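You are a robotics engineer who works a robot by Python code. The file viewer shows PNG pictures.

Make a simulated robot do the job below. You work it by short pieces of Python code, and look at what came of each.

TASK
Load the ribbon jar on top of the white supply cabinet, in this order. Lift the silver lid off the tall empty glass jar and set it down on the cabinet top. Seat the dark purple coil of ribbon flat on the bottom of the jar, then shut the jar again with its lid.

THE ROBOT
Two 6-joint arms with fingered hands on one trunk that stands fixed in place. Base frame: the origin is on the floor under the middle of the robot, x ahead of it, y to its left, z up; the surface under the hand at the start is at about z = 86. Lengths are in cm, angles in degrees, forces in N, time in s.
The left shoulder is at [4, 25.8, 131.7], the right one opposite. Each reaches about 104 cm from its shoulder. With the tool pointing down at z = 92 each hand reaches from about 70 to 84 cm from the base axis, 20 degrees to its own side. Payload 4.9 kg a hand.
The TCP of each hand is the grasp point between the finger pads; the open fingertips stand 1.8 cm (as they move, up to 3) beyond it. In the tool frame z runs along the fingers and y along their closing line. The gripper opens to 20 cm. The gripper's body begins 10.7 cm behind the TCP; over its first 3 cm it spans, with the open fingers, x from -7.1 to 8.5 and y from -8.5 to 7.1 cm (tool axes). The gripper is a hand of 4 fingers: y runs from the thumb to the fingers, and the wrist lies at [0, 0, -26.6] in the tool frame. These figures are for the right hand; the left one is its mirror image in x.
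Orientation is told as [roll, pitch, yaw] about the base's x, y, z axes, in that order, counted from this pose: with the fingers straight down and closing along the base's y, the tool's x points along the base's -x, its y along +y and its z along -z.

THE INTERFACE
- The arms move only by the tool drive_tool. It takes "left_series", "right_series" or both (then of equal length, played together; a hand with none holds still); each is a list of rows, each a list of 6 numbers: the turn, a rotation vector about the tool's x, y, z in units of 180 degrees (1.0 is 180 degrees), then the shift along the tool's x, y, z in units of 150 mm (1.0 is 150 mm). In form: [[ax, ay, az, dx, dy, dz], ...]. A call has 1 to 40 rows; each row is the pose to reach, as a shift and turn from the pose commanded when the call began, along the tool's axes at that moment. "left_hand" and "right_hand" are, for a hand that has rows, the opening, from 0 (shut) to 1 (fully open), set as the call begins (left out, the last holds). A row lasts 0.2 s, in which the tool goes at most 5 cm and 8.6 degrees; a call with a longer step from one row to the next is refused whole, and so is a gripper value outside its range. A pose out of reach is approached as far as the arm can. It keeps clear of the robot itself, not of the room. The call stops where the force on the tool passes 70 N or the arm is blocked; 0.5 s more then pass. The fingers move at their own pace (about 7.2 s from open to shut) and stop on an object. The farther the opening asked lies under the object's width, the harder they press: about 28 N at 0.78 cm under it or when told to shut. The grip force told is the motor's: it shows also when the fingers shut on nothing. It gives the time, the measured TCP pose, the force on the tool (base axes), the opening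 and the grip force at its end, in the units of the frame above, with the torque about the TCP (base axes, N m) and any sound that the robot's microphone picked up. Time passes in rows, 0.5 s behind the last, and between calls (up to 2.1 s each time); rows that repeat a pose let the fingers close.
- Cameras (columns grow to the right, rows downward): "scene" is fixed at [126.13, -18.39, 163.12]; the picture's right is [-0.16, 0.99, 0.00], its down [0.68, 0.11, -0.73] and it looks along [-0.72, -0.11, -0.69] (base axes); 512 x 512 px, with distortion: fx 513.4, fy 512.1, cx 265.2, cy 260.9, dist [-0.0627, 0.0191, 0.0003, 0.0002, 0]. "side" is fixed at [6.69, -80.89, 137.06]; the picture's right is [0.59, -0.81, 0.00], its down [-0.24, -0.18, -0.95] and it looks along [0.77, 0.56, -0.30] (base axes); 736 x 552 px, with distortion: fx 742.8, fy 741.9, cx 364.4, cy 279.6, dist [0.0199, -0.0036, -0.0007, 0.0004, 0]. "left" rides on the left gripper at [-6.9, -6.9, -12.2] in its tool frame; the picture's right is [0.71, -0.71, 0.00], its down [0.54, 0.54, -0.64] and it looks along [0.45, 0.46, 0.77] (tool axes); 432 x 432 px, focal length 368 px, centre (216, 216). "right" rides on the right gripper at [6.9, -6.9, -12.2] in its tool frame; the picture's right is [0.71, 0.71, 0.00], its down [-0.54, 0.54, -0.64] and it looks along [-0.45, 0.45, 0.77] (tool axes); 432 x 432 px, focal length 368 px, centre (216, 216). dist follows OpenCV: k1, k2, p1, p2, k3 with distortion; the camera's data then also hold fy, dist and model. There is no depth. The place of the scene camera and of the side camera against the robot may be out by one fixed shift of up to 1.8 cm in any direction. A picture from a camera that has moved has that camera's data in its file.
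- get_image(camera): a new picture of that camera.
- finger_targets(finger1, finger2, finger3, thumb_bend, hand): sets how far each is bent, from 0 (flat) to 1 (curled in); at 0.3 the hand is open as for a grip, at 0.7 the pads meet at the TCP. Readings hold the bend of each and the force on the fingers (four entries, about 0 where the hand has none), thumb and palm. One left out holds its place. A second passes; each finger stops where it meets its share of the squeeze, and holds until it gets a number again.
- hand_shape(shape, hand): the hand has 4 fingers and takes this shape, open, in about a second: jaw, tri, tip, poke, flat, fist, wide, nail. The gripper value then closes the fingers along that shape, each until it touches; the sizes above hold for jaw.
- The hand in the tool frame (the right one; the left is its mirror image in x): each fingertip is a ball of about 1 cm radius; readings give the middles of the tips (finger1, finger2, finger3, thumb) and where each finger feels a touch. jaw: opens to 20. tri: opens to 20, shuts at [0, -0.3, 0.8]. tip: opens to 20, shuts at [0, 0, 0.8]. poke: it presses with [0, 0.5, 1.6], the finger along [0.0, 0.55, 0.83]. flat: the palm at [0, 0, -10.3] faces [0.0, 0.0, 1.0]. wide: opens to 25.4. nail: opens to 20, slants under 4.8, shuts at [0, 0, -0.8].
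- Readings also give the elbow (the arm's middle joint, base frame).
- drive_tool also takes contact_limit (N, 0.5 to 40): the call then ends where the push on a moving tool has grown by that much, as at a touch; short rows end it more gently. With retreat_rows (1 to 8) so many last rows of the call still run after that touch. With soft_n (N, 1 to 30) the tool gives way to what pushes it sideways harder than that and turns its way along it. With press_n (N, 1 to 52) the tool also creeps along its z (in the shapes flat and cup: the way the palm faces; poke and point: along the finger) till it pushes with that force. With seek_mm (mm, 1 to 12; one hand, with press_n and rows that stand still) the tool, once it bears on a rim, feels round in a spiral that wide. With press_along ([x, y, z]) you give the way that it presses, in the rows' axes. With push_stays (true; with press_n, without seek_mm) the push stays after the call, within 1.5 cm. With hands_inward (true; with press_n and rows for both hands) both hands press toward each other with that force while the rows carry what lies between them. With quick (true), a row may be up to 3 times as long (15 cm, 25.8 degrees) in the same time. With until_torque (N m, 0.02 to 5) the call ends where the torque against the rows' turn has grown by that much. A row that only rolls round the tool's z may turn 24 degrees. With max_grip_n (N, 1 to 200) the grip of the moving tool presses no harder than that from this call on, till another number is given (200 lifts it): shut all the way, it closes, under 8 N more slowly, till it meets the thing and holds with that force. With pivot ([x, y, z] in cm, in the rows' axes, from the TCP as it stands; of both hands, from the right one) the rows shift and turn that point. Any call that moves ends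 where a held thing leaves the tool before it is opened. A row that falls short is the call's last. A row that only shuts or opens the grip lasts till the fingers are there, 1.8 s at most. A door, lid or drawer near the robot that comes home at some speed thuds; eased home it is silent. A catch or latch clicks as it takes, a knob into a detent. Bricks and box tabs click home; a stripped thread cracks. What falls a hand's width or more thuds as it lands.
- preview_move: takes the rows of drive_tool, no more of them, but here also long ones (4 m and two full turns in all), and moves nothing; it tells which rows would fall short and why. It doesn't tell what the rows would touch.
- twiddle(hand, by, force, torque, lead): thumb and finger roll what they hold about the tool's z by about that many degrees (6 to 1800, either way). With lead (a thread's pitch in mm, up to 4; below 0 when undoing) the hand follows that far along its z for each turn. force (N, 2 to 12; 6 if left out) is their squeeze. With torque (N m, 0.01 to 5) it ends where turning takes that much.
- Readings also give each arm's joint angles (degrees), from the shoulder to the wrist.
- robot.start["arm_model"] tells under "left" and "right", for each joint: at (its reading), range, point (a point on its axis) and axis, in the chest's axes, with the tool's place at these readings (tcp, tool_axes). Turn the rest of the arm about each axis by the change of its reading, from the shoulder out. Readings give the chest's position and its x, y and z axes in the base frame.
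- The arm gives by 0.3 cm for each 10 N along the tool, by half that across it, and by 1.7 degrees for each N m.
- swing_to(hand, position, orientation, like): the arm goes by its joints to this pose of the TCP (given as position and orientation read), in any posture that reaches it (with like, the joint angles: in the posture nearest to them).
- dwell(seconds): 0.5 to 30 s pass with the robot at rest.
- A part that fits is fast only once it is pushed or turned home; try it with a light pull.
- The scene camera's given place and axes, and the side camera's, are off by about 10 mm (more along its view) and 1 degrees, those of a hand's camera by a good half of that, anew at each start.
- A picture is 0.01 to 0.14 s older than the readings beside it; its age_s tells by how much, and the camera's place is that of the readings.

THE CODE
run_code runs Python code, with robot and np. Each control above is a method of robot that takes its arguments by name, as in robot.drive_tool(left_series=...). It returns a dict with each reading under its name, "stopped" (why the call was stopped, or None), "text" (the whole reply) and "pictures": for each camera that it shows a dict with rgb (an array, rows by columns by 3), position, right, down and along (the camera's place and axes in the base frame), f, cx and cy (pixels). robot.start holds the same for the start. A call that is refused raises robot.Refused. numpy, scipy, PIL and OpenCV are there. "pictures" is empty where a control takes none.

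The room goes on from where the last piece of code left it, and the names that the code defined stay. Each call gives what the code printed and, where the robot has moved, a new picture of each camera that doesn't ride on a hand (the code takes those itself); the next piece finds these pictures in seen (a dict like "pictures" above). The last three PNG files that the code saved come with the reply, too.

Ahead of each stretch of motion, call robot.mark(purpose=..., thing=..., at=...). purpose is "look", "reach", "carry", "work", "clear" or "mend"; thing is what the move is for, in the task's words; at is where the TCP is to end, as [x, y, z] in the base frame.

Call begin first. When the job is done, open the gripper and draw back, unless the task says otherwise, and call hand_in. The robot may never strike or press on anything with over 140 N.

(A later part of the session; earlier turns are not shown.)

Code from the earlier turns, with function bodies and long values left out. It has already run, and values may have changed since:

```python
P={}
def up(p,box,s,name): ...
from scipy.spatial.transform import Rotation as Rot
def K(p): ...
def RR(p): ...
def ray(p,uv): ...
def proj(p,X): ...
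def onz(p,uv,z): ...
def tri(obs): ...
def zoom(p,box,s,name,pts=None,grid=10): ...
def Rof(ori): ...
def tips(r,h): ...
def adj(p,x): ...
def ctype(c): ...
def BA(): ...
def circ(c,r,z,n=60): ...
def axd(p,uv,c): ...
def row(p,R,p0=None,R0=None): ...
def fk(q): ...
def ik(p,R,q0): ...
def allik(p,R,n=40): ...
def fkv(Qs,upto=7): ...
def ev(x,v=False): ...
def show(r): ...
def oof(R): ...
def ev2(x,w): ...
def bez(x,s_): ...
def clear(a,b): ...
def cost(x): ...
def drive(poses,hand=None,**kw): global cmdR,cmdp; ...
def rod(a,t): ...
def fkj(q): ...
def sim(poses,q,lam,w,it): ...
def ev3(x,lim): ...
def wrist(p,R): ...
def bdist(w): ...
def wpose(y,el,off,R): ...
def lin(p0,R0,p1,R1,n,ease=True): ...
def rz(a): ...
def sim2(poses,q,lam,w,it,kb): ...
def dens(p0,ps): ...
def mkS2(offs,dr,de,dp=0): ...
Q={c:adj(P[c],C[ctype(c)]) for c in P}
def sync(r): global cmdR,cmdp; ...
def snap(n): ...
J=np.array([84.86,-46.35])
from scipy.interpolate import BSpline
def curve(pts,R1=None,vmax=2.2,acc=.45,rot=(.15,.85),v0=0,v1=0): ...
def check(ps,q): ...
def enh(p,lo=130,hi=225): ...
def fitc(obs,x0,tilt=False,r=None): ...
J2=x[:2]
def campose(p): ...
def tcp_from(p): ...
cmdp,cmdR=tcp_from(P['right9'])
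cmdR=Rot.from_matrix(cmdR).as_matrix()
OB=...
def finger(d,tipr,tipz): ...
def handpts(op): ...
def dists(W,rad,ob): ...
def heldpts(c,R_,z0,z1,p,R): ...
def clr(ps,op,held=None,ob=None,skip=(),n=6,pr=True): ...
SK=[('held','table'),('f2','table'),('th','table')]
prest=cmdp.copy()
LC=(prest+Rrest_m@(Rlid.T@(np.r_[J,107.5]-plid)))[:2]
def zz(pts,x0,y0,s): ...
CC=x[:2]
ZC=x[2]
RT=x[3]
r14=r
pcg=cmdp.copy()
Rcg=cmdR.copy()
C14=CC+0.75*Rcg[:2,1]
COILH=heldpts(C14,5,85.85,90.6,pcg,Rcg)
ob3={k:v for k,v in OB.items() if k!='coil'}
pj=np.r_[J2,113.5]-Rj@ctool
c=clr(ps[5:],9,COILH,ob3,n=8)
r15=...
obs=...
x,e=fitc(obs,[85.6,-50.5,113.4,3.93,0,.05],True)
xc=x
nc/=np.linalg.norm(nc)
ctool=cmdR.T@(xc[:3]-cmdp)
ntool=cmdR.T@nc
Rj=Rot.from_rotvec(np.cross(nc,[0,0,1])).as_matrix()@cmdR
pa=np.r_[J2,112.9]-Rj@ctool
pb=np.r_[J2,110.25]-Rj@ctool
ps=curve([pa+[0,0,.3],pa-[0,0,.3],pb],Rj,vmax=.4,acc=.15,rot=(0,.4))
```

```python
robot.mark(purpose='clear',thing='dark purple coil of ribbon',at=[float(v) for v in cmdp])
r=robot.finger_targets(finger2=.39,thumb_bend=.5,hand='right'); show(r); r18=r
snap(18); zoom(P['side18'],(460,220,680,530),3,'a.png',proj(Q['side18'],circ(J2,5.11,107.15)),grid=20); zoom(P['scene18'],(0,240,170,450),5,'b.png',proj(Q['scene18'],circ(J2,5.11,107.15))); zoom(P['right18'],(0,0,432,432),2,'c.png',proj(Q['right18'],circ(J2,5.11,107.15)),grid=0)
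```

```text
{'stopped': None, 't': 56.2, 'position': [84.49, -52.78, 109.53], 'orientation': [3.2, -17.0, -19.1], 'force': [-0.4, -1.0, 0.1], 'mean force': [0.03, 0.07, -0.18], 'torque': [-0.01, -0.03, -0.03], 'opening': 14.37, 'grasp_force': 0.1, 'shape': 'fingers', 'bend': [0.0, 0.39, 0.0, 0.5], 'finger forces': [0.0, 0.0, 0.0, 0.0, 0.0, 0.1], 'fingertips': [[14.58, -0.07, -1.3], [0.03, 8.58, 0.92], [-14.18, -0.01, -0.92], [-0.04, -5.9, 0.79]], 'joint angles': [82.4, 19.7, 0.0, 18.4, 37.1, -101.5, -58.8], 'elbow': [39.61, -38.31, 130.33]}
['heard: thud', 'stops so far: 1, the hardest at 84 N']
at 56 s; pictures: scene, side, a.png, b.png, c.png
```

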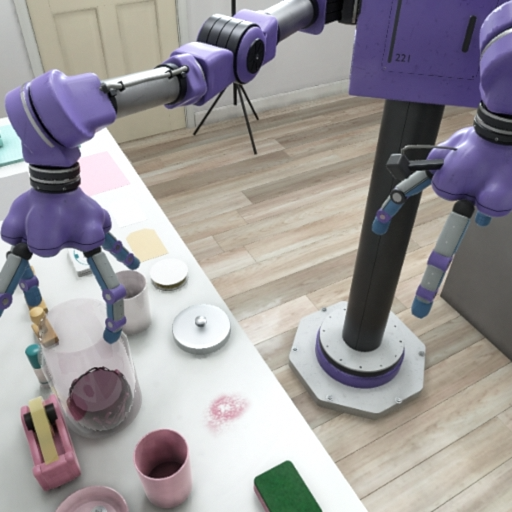

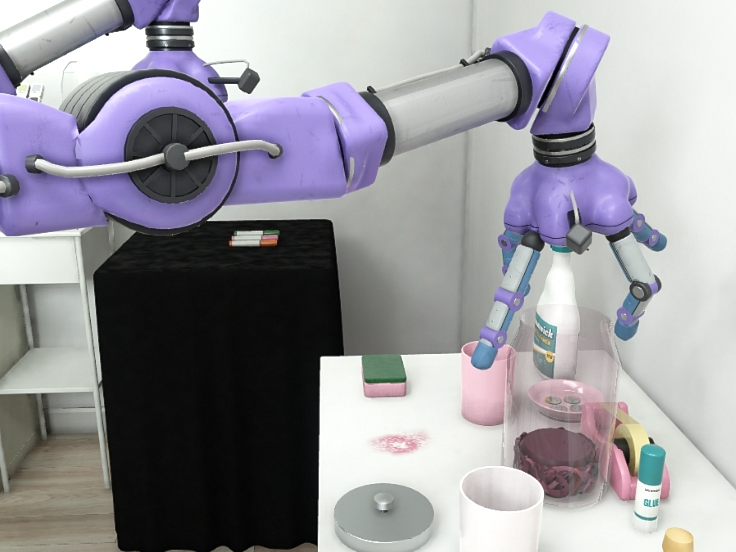

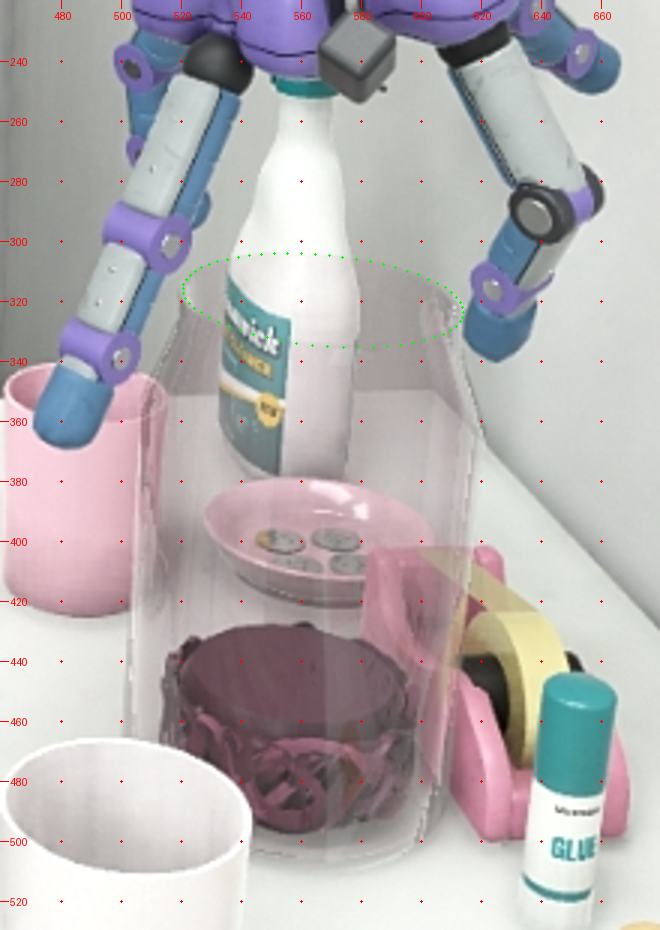

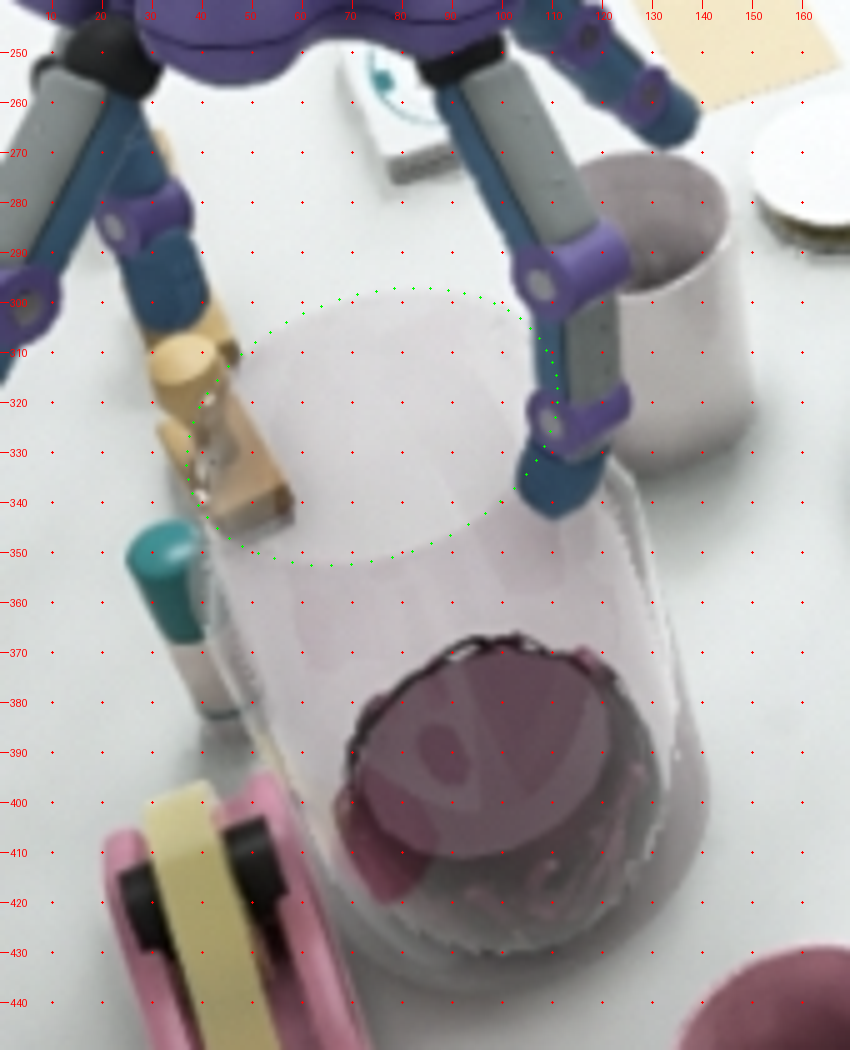

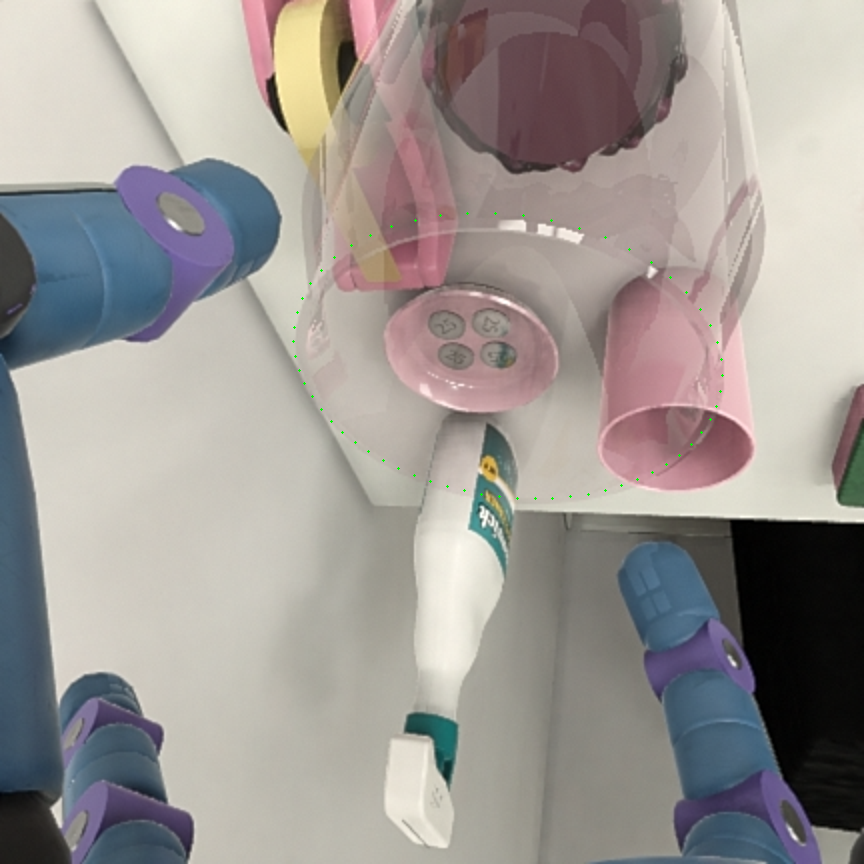

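```python
sync(r18); OB.pop('coil',None)
obJ=dict(OB); obJ['jar']=(tuple(J2),6.45,102.2); obJ['sh']=(tuple(J2),5.85,103.9); obJ['neck']=(tuple(J2),5.2,107.2)
Rb=Rof([0,-19,-17]); pb=np.r_[J2,100.4]-.8*Rb[:,2]
ps=curve([pb+[0,0,8.2],pb+[0,0,5],pb],Rb,vmax=.55,acc=.2,rot=(0,.35))
c=clr(ps[3:],15.8,None,obJ)
if check(ps,r18['right_joint angles']) and c>.7:
    robot.mark(purpose='mend',thing='glass jar',at=[float(v) for v in pb])
    r=drive(ps,hand=.79,contact_limit=4); r19=r; snap(19); print(pb)
    zoom(P['side19'],(460,220,680,530),3,'a.png',proj(Q['side19'],circ(J2,5.11,107.15)),grid=0); zoom(P['scene19'],(0,240,170,450),5,'b.png',proj(Q['scene19'],circ(J2,5.11,107.15)),grid=0)
```

```text
[(('f2', 'jar'), (1.2, 11)), (('th', 'jar'), (1.2, 14)), (('f2', 'sh'), (1.8, 9)), (('th', 'sh'), (1.8, 14)), (('far', 'neck'), (2.1, 16)), (('f2', 'neck'), (2.1, 16))]
20 qmin [  71.   18.    0.   18.   35. -104.  -60.    0.] qmax [ 83.  20.   0.  29.  37. -96. -57.   0.] every row is in reach
{'stopped': None, 't': 60.7, 'position': [85.1, -51.07, 100.95], 'orientation': [0.1, -18.7, -17.2], 'force': [-0.3, -0.4, -0.5], 'torque': [-0.05, -0.01, -0.05], 'opening': 15.56, 'grasp_force': 0.1, 'shape': 'tip', 'bend': [0.0, 0.38, 0.0, 0.39], 'finger forces': [0.0, 0.0, 0.0, 0.0, 0.0, 0.1], 'fingertips': [[14.58, -0.07, -1.3], [0.03, 8.95, 0.82], [-14.63, -0.02, -1.36], [-0.07, -8.82, 0.85]], 'joint angles': [71.5, 17.8, 0.0, 26.2, 34.3, -95.4, -60.2], 'elbow': [38.74, -37.09, 123.43]}
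["right joints allow a turn about the tool's z of: [230.0, -110.0]", 'stops so far: 1, the hardest at 84 N']
[ 85.07 -51.13 101.16]
at 61 s; pictures: scene, side, a.png, b.png
```

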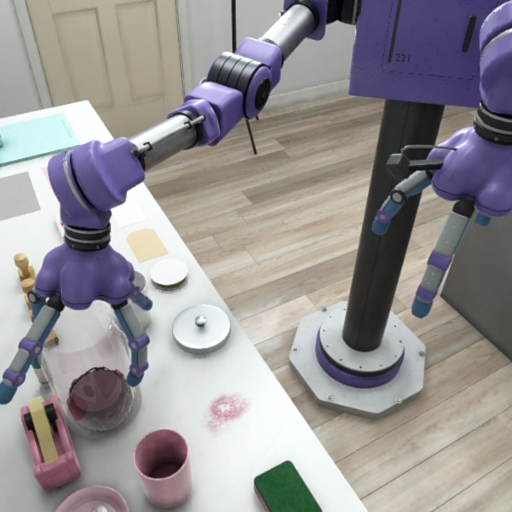

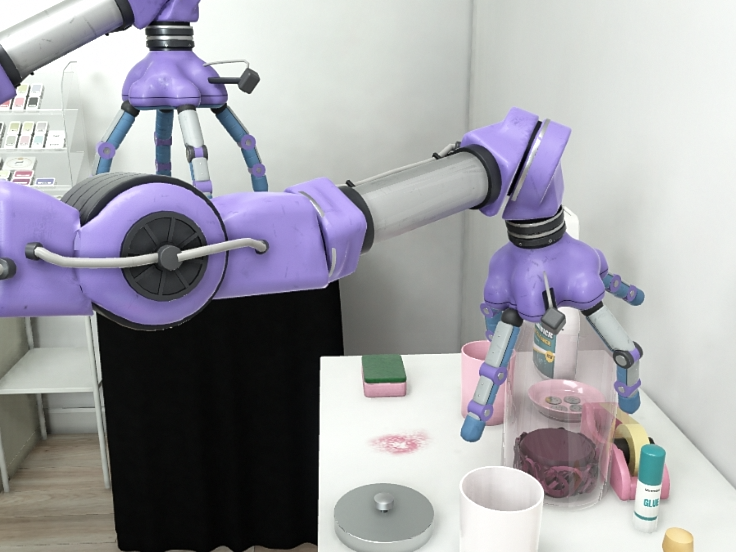

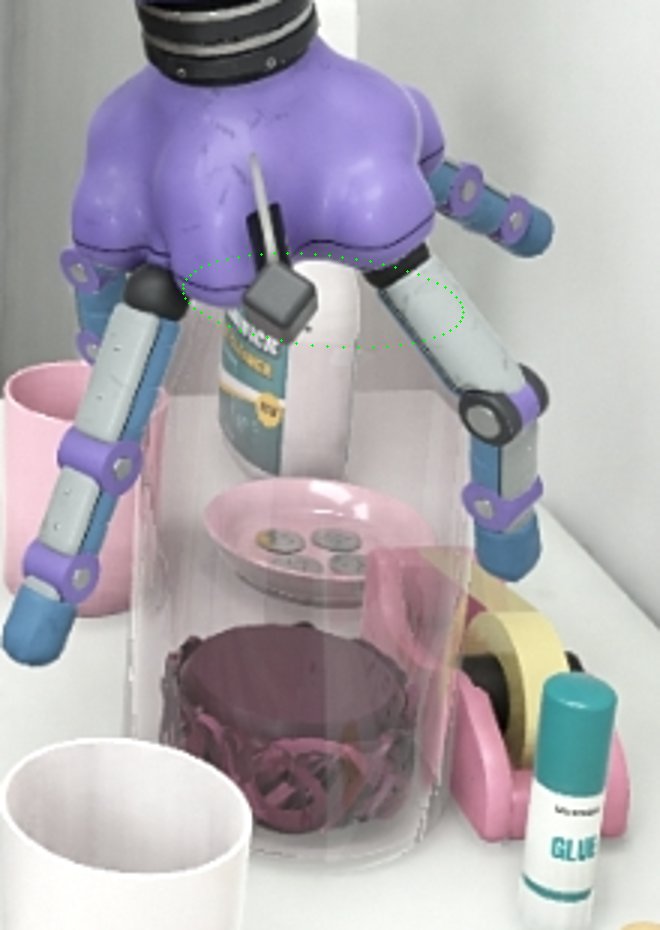

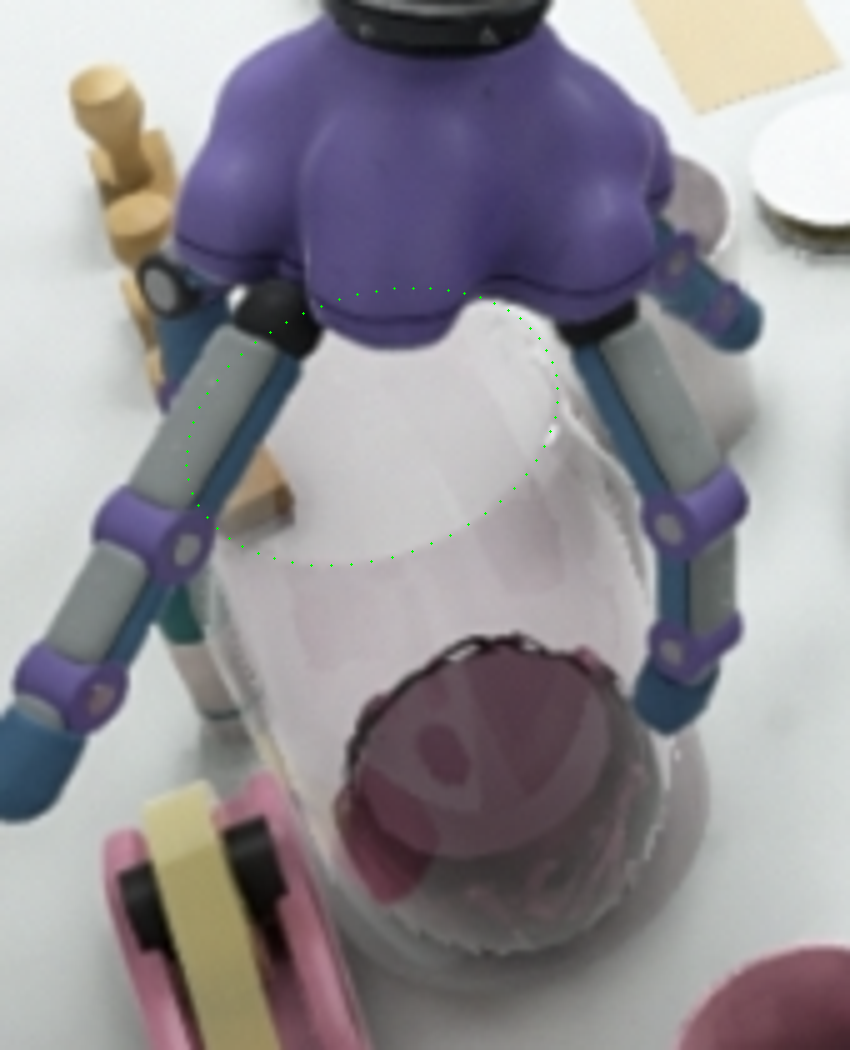

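```python
sync(r19)
robot.mark(purpose='mend',thing='glass jar',at=[float(v) for v in cmdp+np.r_[J-J2,0]])
r=drive([(cmdp,cmdR)]*6,hand=0,max_grip_n=16); r20=r
ff=r['right_finger forces']
if 11.8<r['right_opening']<13.3 and ff[1]>10 and ff[4]>10:
    p0=cmdp.copy(); d=np.r_[J-J2,0]
    ps=curve([p0+[0,0,.9],p0+d+[0,0,.9],p0+d+[0,0,-.05]],None,vmax=.6,acc=.12)
    clr(ps,12.6,heldpts(J2,6.45,85.9,95,p0,cmdR),{k:v for k,v in OB.items() if k!='jar'},skip=SK)
    r=drive(ps); r21=r
snap(21); M=circ(J,5.11,107.15)
zoom(P['side21'],(420,220,640,530),3,'a.png',proj(Q['side21'],M),grid=0); zoom(P['scene21'],(20,240,190,450),5,'b.png',proj(Q['scene21'],M),grid=0)
```

```text
{'stopped': None, 't': 64.2, 'position': [85.11, -51.07, 100.97], 'orientation': [0.1, -18.7, -17.2], 'force': [-0.1, 0.6, -1.5], 'mean force': [0.2, 0.36, 0.05], 'torque': [-0.02, 0.0, -0.03], 'opening': 11.94, 'grasp_force': 15.7, 'shape': 'tip', 'bend': [0.24, 0.47, 0.26, 0.45], 'finger forces': [0.0, 15.7, 0.0, 0.0, 15.2, 0.0], 'fingertips': [[11.89, -0.04, 0.55], [-0.02, 6.83, 0.84], [-11.6, 0.05, 0.61], [0.05, -7.22, 0.84]], 'touch': [None, [0.08, 6.02, 0.83], None, [-0.15, -6.53, 0.9]], 'joint angles': [71.5, 17.8, 0.0, 26.2, 34.2, -95.4, -60.1], 'elbow': [38.74, -37.09, 123.43]}
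["right joints allow a turn about the tool's z of: [230.0, -110.0]", 'stops so far: 1, the hardest at 84 N']
[(('held', 'tape1'), (-0.6, 0)), (('held', 'tape2'), (-0.0, 1)), (('held', 'tape0'), (0.1, 0)), (('held', 'tape3'), (1.6, 0)), (('near', 'whitecup'), (3.2, 0)), (('held', 'glue'), (3.7, 0))]
{'stopped': None, 't': 67.3, 'position': [84.56, -46.1, 101.0], 'orientation': [0.2, -18.7, -17.2], 'force': [0.4, -0.3, -4.3], 'torque': [0.01, 0.01, 0.02], 'opening': 13.43, 'grasp_force': 16.5, 'shape': 'tip', 'bend': [0.26, 0.47, 0.26, 0.4], 'finger forces': [0.1, 15.1, 0.1, 0.1, 14.4, 0.1], 'fingertips': [[11.58, 0.01, 0.6], [-0.09, 6.63, 0.78], [-11.6, 0.05, 0.61], [-0.04, -7.15, 0.97]], 'touch': [None, [0.02, 5.99, 0.74], None, [-0.16, -6.58, 0.89]], 'joint angles': [64.5, 14.8, 0.0, 39.7, 37.6, -104.1, -52.1], 'elbow': [38.15, -35.5, 119.16]}
["right joints allow a turn about the tool's z of: [220.0, -120.0]", 'stops so far: 1, the hardest at 84 N']
at 67 s; pictures: scene, side, a.png, b.png
```

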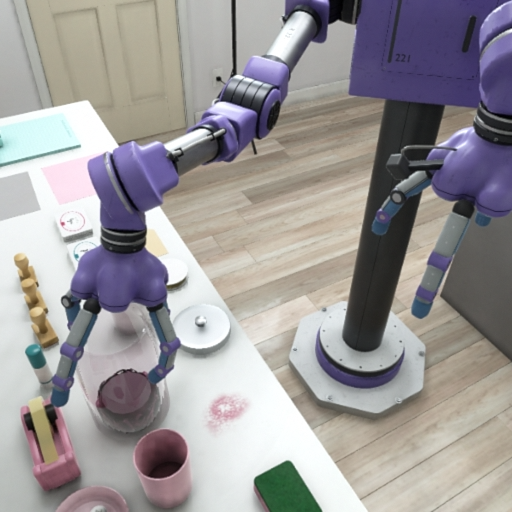

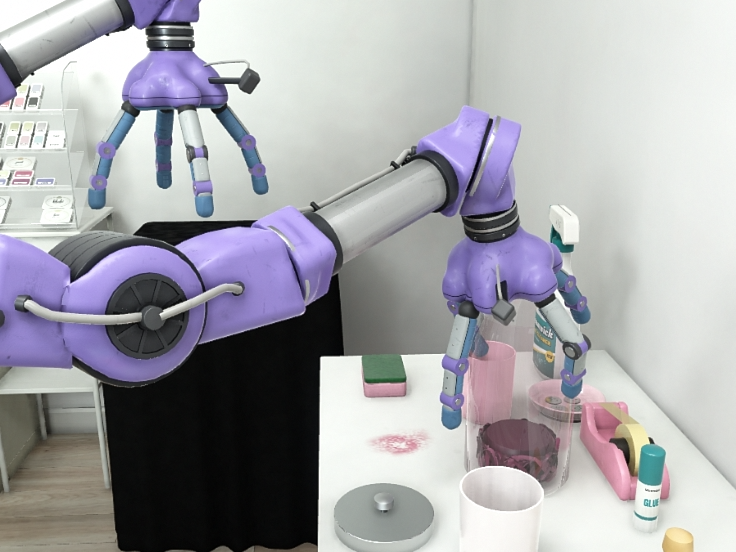

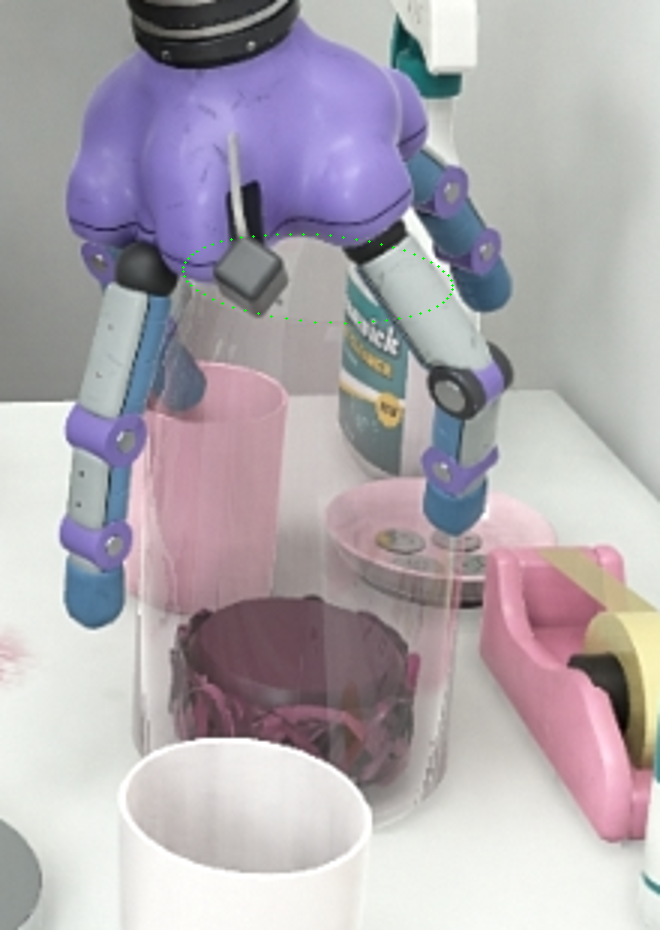

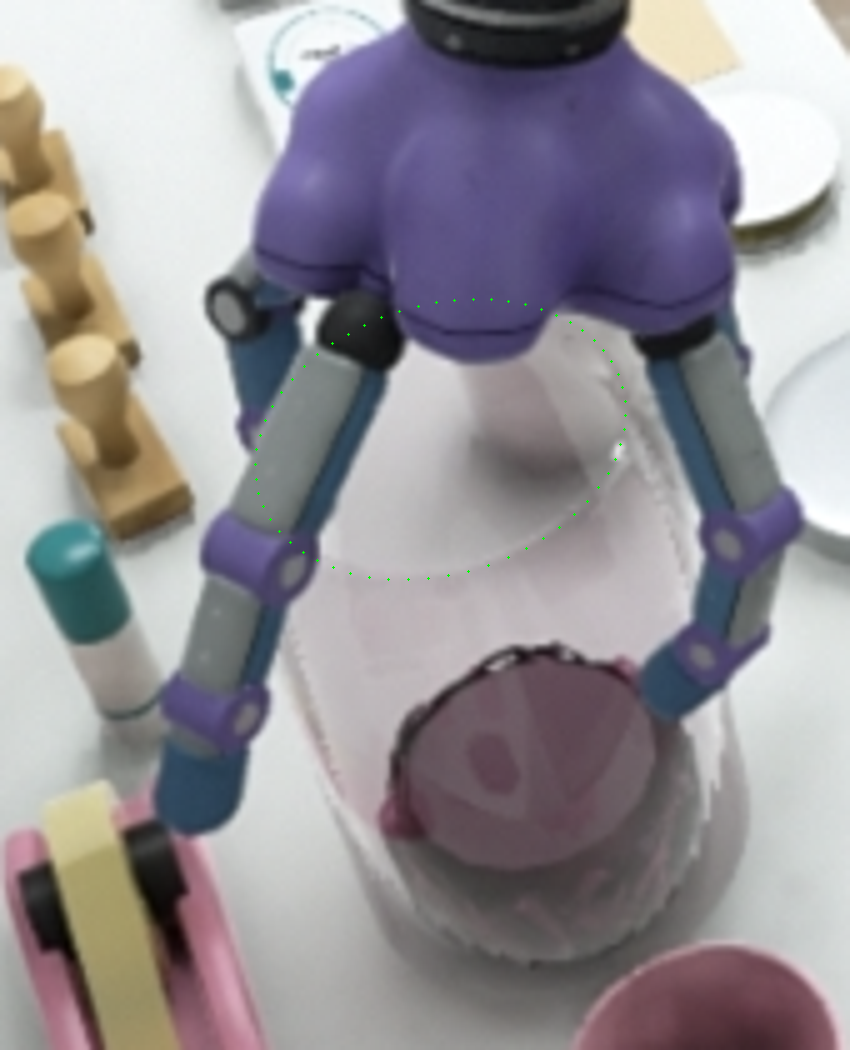

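```python
r=drive([(cmdp+[0,0,-.1],cmdR),(cmdp+[0,0,-.2],cmdR),(cmdp+[0,0,-.25],cmdR)])
robot.mark(purpose='clear',thing='glass jar',at=[84.5,-46.1,111])
r=drive([(cmdp,cmdR)]*2,hand=.8); sync(r)
if r['right_opening']>15:
    r=drive(curve([[84.55,-46.2,111.3]],None,vmax=1.8,acc=.4)); r22=r; sync(r)
snap(22); M=circ(J,5.11,107.15)
zoom(enh(P['side22'],100,210),(440,280,610,510),4,'a.png',proj(Q['side22'],M)); zoom(enh(P['scene22']),(55,285,185,450),6,'b.png',proj(Q['scene22'],M)); zoom(enh(P['right22'],110,225),(110,30,370,270),4,'c.png',proj(Q['right22'],np.vstack([M,circ(J,4.85,107.15)])))
OB['jar']=(tuple(J),6.45,107.2)
def curve5(ctrl,vmax=2.2,acc=.3):
    pts=np.array([np.r_[cmdp,oof(cmdR)]]+[np.array(c,float) for c in ctrl]); k=min(2,len(pts)-1); n=len(pts)
    sp=BSpline(np.r_[[0]*k,np.linspace(0,1,n-k+1),[1]*k],pts,k)(np.linspace(0,1,600))
    s=np.r_[0,np.cumsum(np.linalg.norm(np.diff(sp,axis=0)*[1,1,1,.3,.3,.3],axis=1))]; m=(s[1:]+s[:-1])/2
    v=np.minimum(vmax,np.minimum(np.sqrt(2*acc*m),np.sqrt(2*acc*(s[-1]-m))))
    t=np.r_[0,np.cumsum(np.diff(s)/v)]; N=int(np.ceil(t[-1])); ss=np.interp(np.linspace(0,t[-1],N+1)[1:],t,s)
    o=np.array([[np.interp(x,s,sp[:,i]) for i in range(6)] for x in ss]); return [(x[:3],Rof(x[3:])) for x in o]
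for ctrl in ([[83.5,-46,114,0,-20,-19],[72,-42.5,113,0,-30,-35],[66.2,-39.6,104,0,-28,-52],[66.1,-39.3,94,0,-16,-53]],):
    ps=curve5(ctrl); clr(ps,16);clr(ps,10);clr(ps,4); check(ps,r22['right_joint angles'])
```

```text
{'stopped': None, 't': 68.1, 'position': [84.6, -46.13, 100.96], 'orientation': [0.2, -18.7, -17.2], 'force': [-1.5, 0.2, -0.4], 'torque': [0.01, 0.02, -0.01], 'opening': 13.43, 'grasp_force': 16.1, 'shape': 'tip', 'bend': [0.26, 0.47, 0.26, 0.4], 'finger forces': [0.0, 14.9, 0.0, 0.0, 15.1, 0.1], 'fingertips': [[11.58, 0.01, 0.6], [-0.09, 6.63, 0.78], [-11.6, 0.05, 0.61], [-0.04, -7.15, 0.97]], 'touch': [None, [0.06, 6.02, 0.83], None, [-0.02, -6.57, 0.92]], 'joint angles': [64.7, 14.8, 0.0, 39.4, 37.4, -103.8, -52.2], 'elbow': [38.23, -35.23, 119.36]}
["right joints allow a turn about the tool's z of: [220.0, -120.0]", 'stops so far: 1, the hardest at 84 N']
{'stopped': None, 't': 70.5, 'position': [84.59, -46.12, 101.0], 'orientation': [0.2, -18.7, -17.2], 'force': [-0.1, 0.2, -0.4], 'mean force': [-0.2, 0.04, -0.95], 'torque': [-0.02, 0.02, 0.01], 'opening': 15.96, 'grasp_force': 0.0, 'shape': 'tip', 'bend': [0.0, 0.38, 0.0, 0.38], 'finger forces': [0.0, 0.0, 0.0, 0.1, 0.0, 0.0], 'fingertips': [[14.52, 0.06, -1.24], [-0.04, 9.03, 0.87], [-14.23, 0.04, -0.92], [-0.07, -8.92, 0.76]], 'joint angles': [64.7, 14.8, 0.0, 39.4, 37.5, -103.9, -52.2], 'elbow': [38.23, -35.23, 119.36]}
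["right joints allow a turn about the tool's z of: [220.0, -120.0]", 'stops so far: 1, the hardest at 84 N']
{'stopped': None, 't': 73.0, 'position': [84.58, -46.2, 111.06], 'orientation': [0.2, -18.7, -17.2], 'force': [1.0, 0.3, 0.1], 'torque': [0.01, 0.03, -0.01], 'opening': 15.86, 'grasp_force': 0.1, 'shape': 'tip', 'bend': [0.0, 0.38, 0.0, 0.38], 'finger forces': [0.0, 0.0, 0.0, 0.0, 0.1, 0.0], 'fingertips': [[14.37, -0.02, -1.01], [-0.04, 9.03, 0.87], [-14.38, -0.01, -1.09], [-0.07, -8.92, 0.76]], 'joint angles': [72.4, 14.9, 0.0, 39.7, 41.6, -115.0, -47.3], 'elbow': [39.63, -35.43, 123.69]}
["right joints allow a turn about the tool's z of: [220.0, -120.0]", 'stops so far: 1, the hardest at 84 N']
[(('near', 'jar'), (2.8, 0)), (('th', 'jar'), (2.8, 0)), (('f2', 'jar'), (3.0, 0)), (('far', 'whitecup'), (3.0, 23)), (('far', 'jar'), (3.1, 16)), (('near', 'table'), (4.1, 23))]
[(('f2', 'jar'), (2.0, 0)), (('th', 'jar'), (2.0, 0)), (('near', 'jar'), (2.8, 0)), (('far', 'whitecup'), (3.0, 23)), (('far', 'jar'), (3.1, 16)), (('near', 'table'), (4.1, 23))]
[(('f2', 'jar'), (2.0, 0)), (('th', 'jar'), (2.0, 0)), (('near', 'jar'), (2.8, 0)), (('f2', 'knob'), (2.9, 23)), (('far', 'whitecup'), (3.0, 23)), (('th', 'knob'), (3.0, 23))]
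24 qmin [  31.    9.    0.   40.   42. -149.  -47.    0.] qmax [  72.   15.    0.   98.   54. -116.   13.    0.] every row is in reach
at 73 s; pictures: scene, side, a.png, b.png, c.png
```

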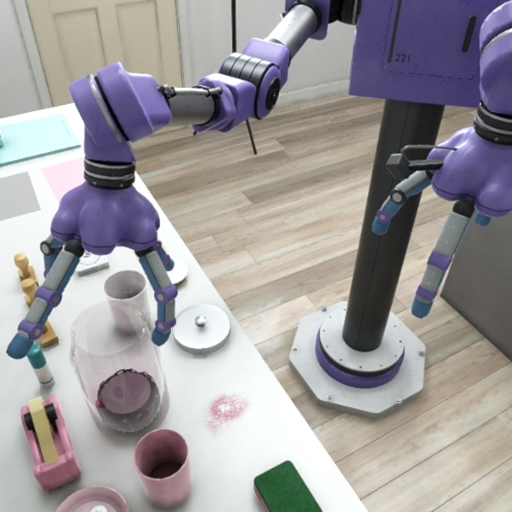

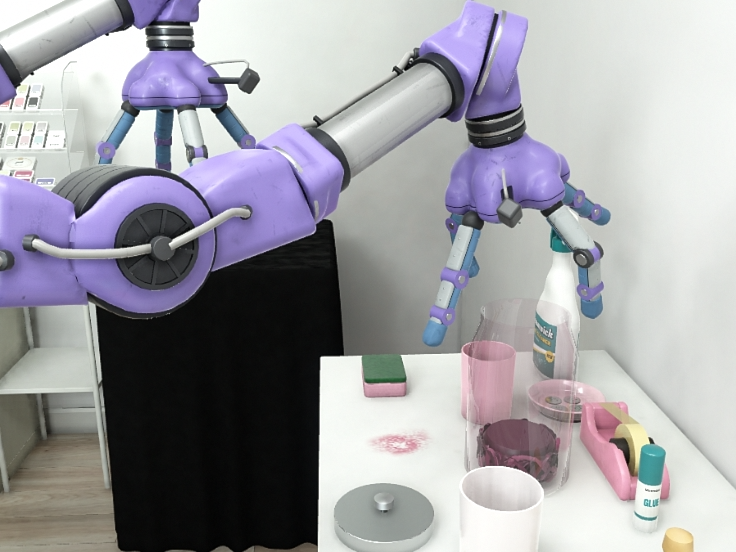

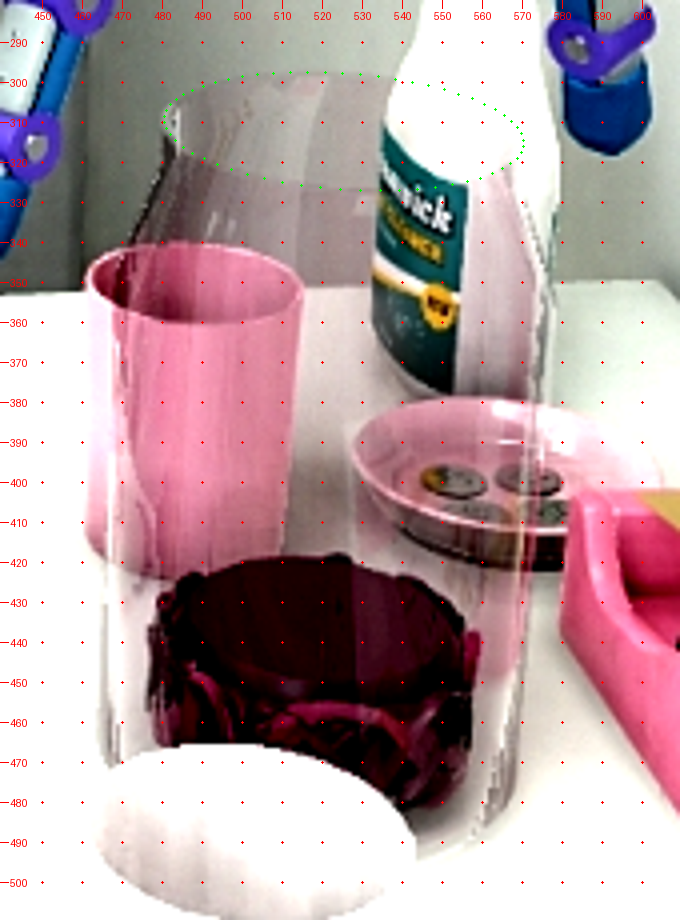

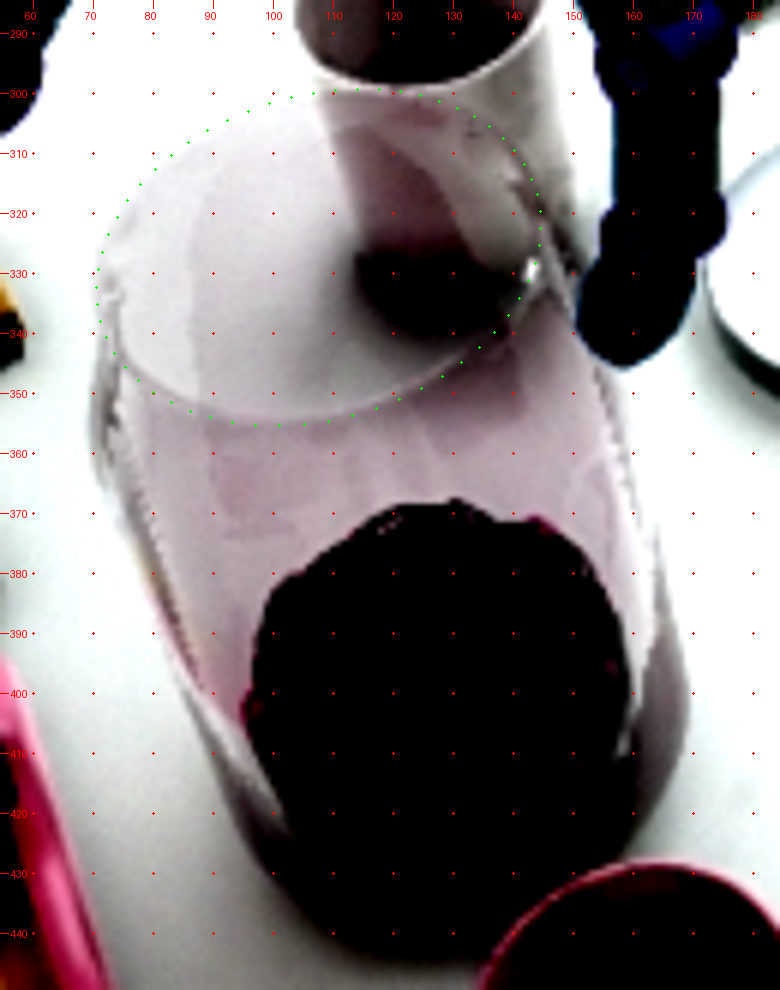

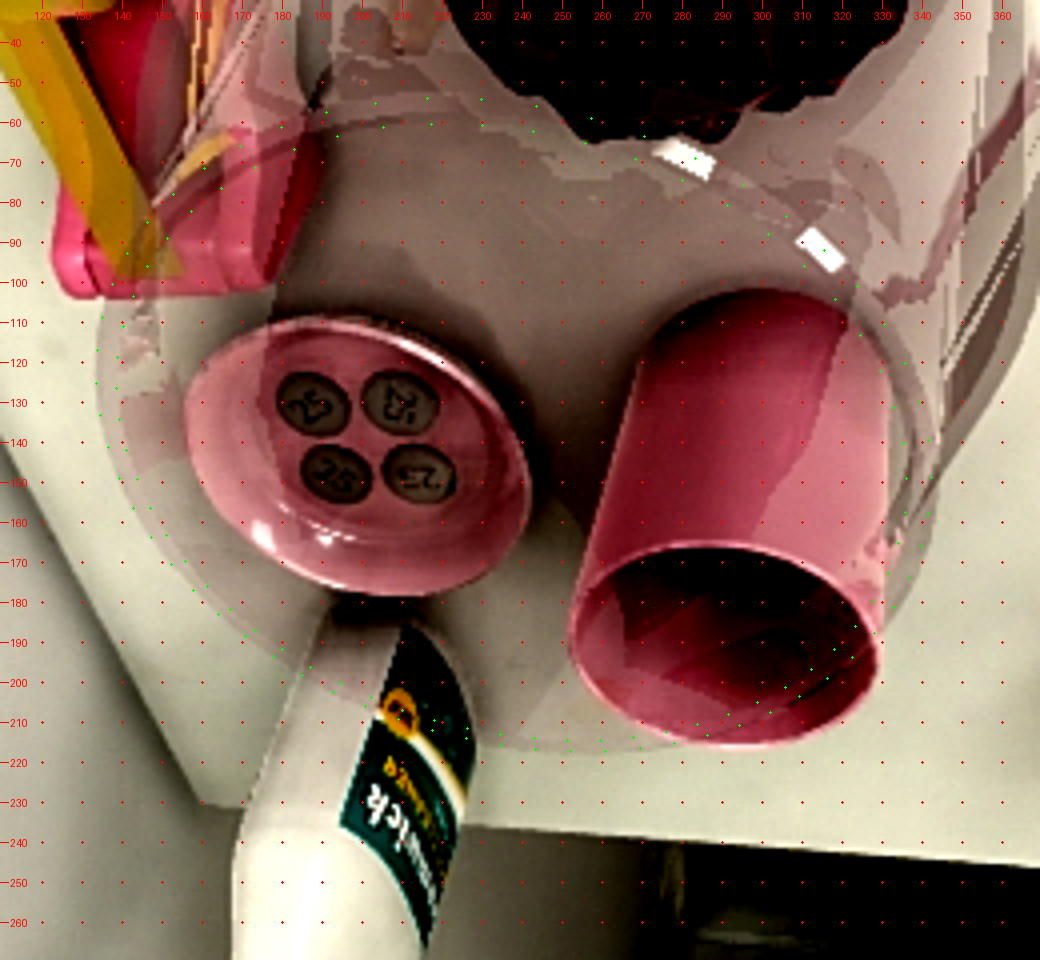

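```python
robot.mark(purpose='reach',thing='silver lid',at=[float(v) for v in prest])
ps=curve5([[83.5,-46,114,0,-20,-19],[72,-42.5,113,0,-30,-35],[66.2,-39.6,104,0,-28,-52],[66.1,-39.3,93.3,0,-16,-53]])
if clr(ps,4)>1.8 and check(ps,r22['right_joint angles']):
    r=drive(ps,hand=.2); r23=r; sync(r); snap(23)
    M=np.vstack([circ(LC,5.5,87.6),circ(LC,1.05,89.25,16)])
    zoom(P['side23'],(320,440,460,552),7,'a.png',proj(Q['side23'],M)); zoom(P['scene23'],(155,280,255,370),9,'b.png',proj(Q['scene23'],M)); zoom(P['right23'],(110,0,370,240),4,'c.png',proj(Q['right23'],M))
```

```text
[(('f2', 'jar'), (2.0, 0)), (('th', 'jar'), (2.0, 0)), (('f2', 'knob'), (2.3, 23)), (('th', 'knob'), (2.4, 23)), (('near', 'jar'), (2.8, 0)), (('far', 'whitecup'), (2.9, 23))]
24 qmin [  31.    9.    0.   40.   42. -149.  -47.    0.] qmax [  72.   15.    0.   98.   54. -116.   13.    0.] every row is in reach
{'stopped': None, 't': 78.3, 'position': [66.12, -39.52, 93.17], 'orientation': [0.0, -16.6, -52.7], 'force': [0.4, 1.0, 0.0], 'torque': [0.01, -0.02, 0.03], 'opening': 3.96, 'grasp_force': 0.1, 'shape': 'tip', 'bend': [0.0, 0.62, 0.0, 0.62], 'finger forces': [0.1, 0.1, 0.0, 0.1, 0.1, 0.0], 'fingertips': [[14.37, -0.02, -1.01], [-0.04, 3.01, 0.77], [-14.6, 0.05, -1.28], [-0.04, -3.01, 0.82]], 'joint angles': [30.4, 10.7, 0.0, 89.2, 50.5, -139.8, 10.6], 'elbow': [25.28, -32.47, 101.98]}
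["right joints allow a turn about the tool's z of: [160.0, -180.0]", 'stops so far: 1, the hardest at 84 N']
at 78 s; pictures: scene, side, a.png, b.png, c.png
```

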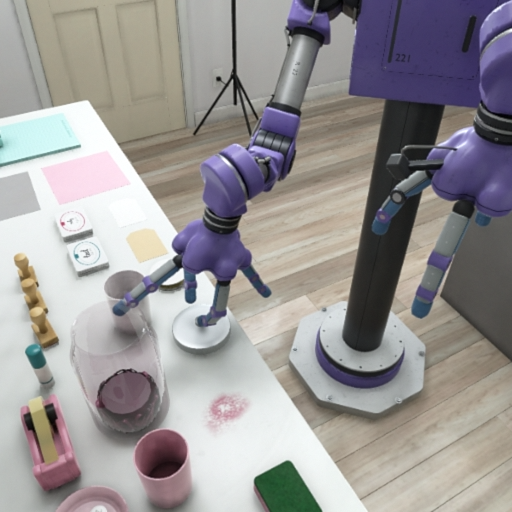

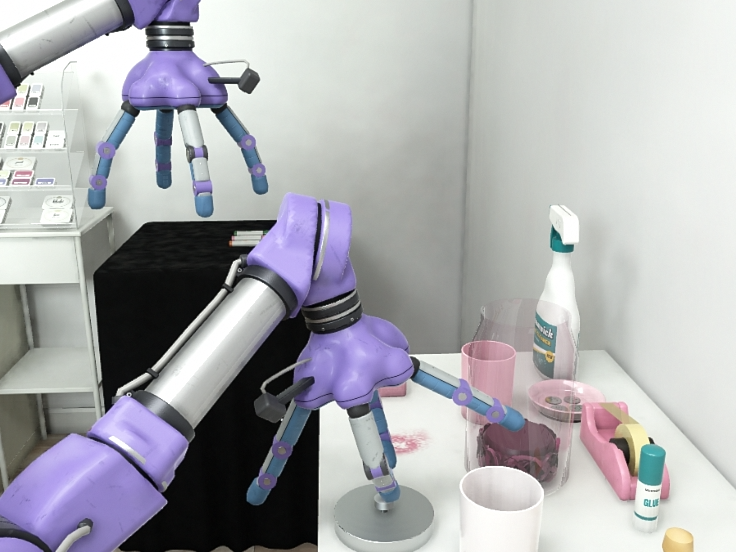

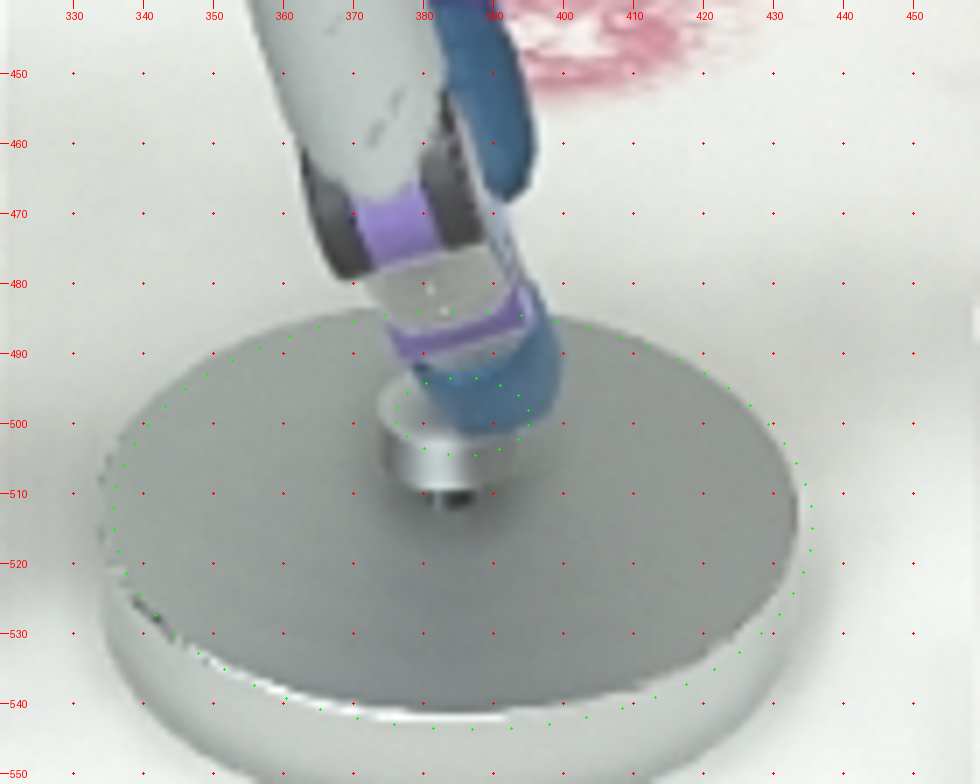

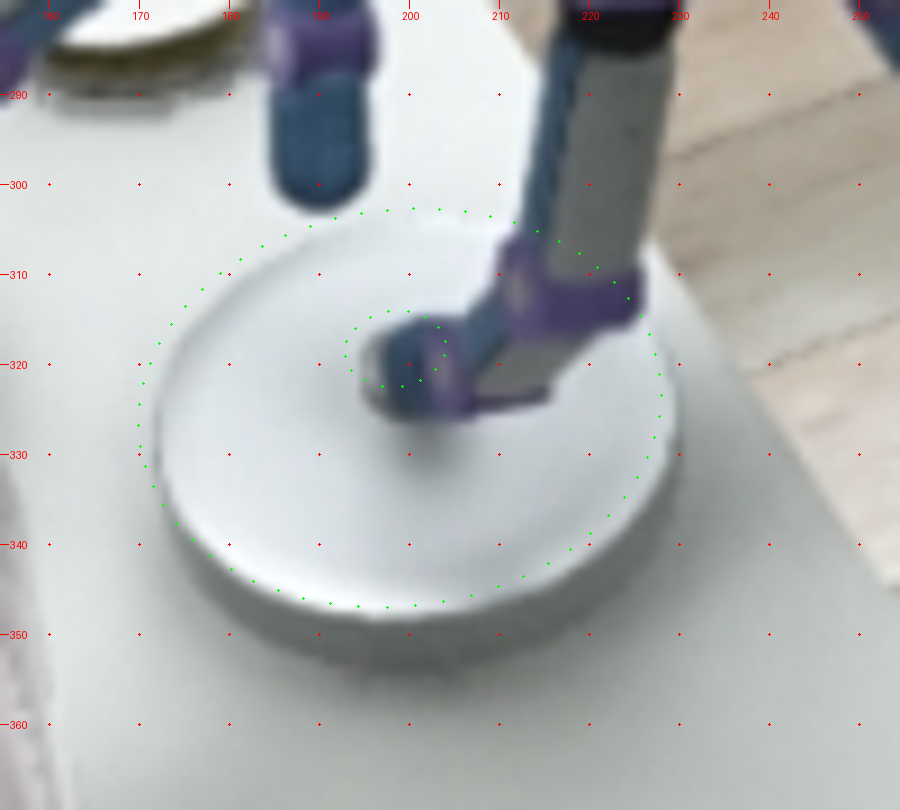

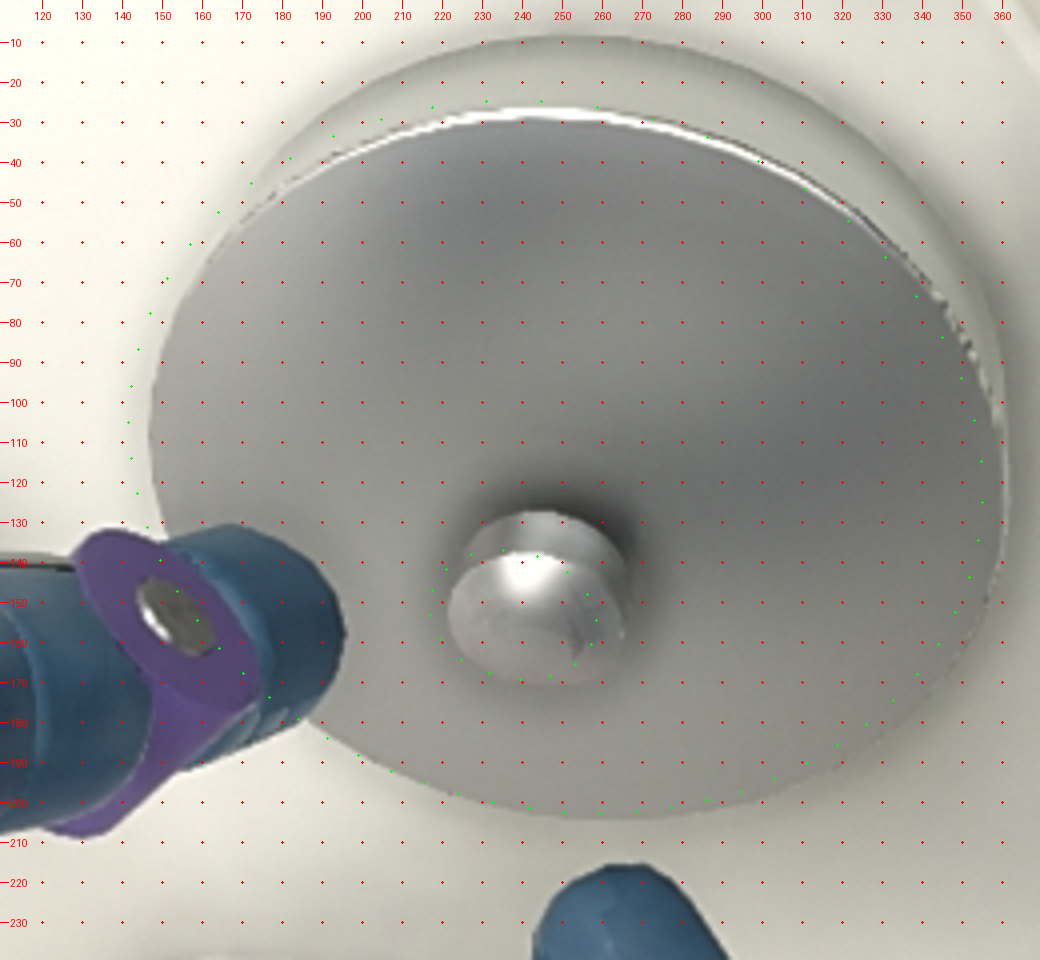

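```python
obs={'right23':zz([(149,430),(170,320),(240,222),(340,153),(440,119),(540,109),(660,122),(780,162),(880,230),(960,330),(1003,460),(990,590),(930,690),(840,760),(730,803),(600,819),(480,803),(380,767)],110,0,4)}
x,e=fitc(obs,[*LC,87.6,5.5],r=5.5); print(x,e,LC); LC=x[:2]; ZL=x[2]
Rk=Rof([0,-16.2,-53]); pk2=np.r_[LC,89.15]-.8*Rk[:,2]
r=drive(curve([pk2+[0,0,1.5],pk2],Rk,vmax=.5,acc=.2,rot=(0,.5)),contact_limit=4); print(pk2); sync(r)
dz=float(np.clip(89.93-cmdp[2],0,.25))+(.08 if 'touch' in ''.join(k for k in r if k.startswith('right')) else 0)
r=drive([(cmdp+[0,0,dz],cmdR)]*5,hand=0,max_grip_n=15); r24=r; sync(r); snap(24)
M=np.vstack([circ(LC,5.5,ZL)]); zoom(P['right24'],(100,30,380,280),4,'c.png',proj(Q['right24'],M))
```

```text
[ 66.4  -39.19  87.64   5.5 ] [-0.08  0.38 -0.23 -0.34 -0.24 -0.3  -0.09  0.78  0.7   0.04 -0.37  0.02 -0.04 -0.47 -0.55  0.09  0.41  0.75] [ 66.34 -39.46]
{'stopped': None, 't': 80.6, 'position': [66.28, -39.08, 89.82], 'orientation': [0.2, -16.2, -53.2], 'force': [-0.4, -0.7, 0.8], 'torque': [-0.07, 0.05, -0.03], 'opening': 3.99, 'grasp_force': 0.0, 'shape': 'tip', 'bend': [0.0, 0.62, 0.0, 0.62], 'finger forces': [0.1, 0.0, 0.0, 0.1, 0.7, 0.1], 'fingertips': [[14.37, -0.02, -1.01], [-0.04, 3.01, 0.77], [-14.6, 0.05, -1.28], [-0.04, -3.01, 0.82]], 'touch': [None, None, None, [0.67, -3.01, 1.88]], 'joint angles': [28.7, 9.8, 0.0, 87.0, 45.4, -133.1, 7.0], 'elbow': [24.63, -31.95, 100.88]}
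["right joints allow a turn about the tool's z of: [160.0, -180.0]", 'stops so far: 1, the hardest at 84 N']
[ 66.27 -39.01  89.92]
{'stopped': None, 't': 82.0, 'position': [66.32, -38.96, 90.01], 'orientation': [0.2, -16.2, -53.2], 'force': [0.0, -0.1, 0.7], 'mean force': [-0.19, -0.13, 0.36], 'torque': [-0.01, 0.02, 0.0], 'opening': 1.92, 'grasp_force': 14.5, 'shape': 'tip', 'bend': [0.02, 0.67, 0.0, 0.66], 'finger forces': [0.0, 12.4, 0.1, 0.0, 12.3, 0.0], 'fingertips': [[13.87, 0.03, -0.73], [-0.03, 1.81, 0.68], [-14.05, 0.01, -0.78], [-0.01, -1.76, 0.69]], 'touch': [None, [-0.06, 1.12, 0.68], None, [-0.06, -1.05, 0.75]], 'joint angles': [28.8, 9.8, 0.0, 87.1, 45.8, -133.5, 7.3], 'elbow': [24.7, -32.12, 100.9]}
["right joints allow a turn about the tool's z of: [160.0, -180.0]", 'stops so far: 1, the hardest at 84 N']
at 82 s; pictures: scene, side, c.png
```

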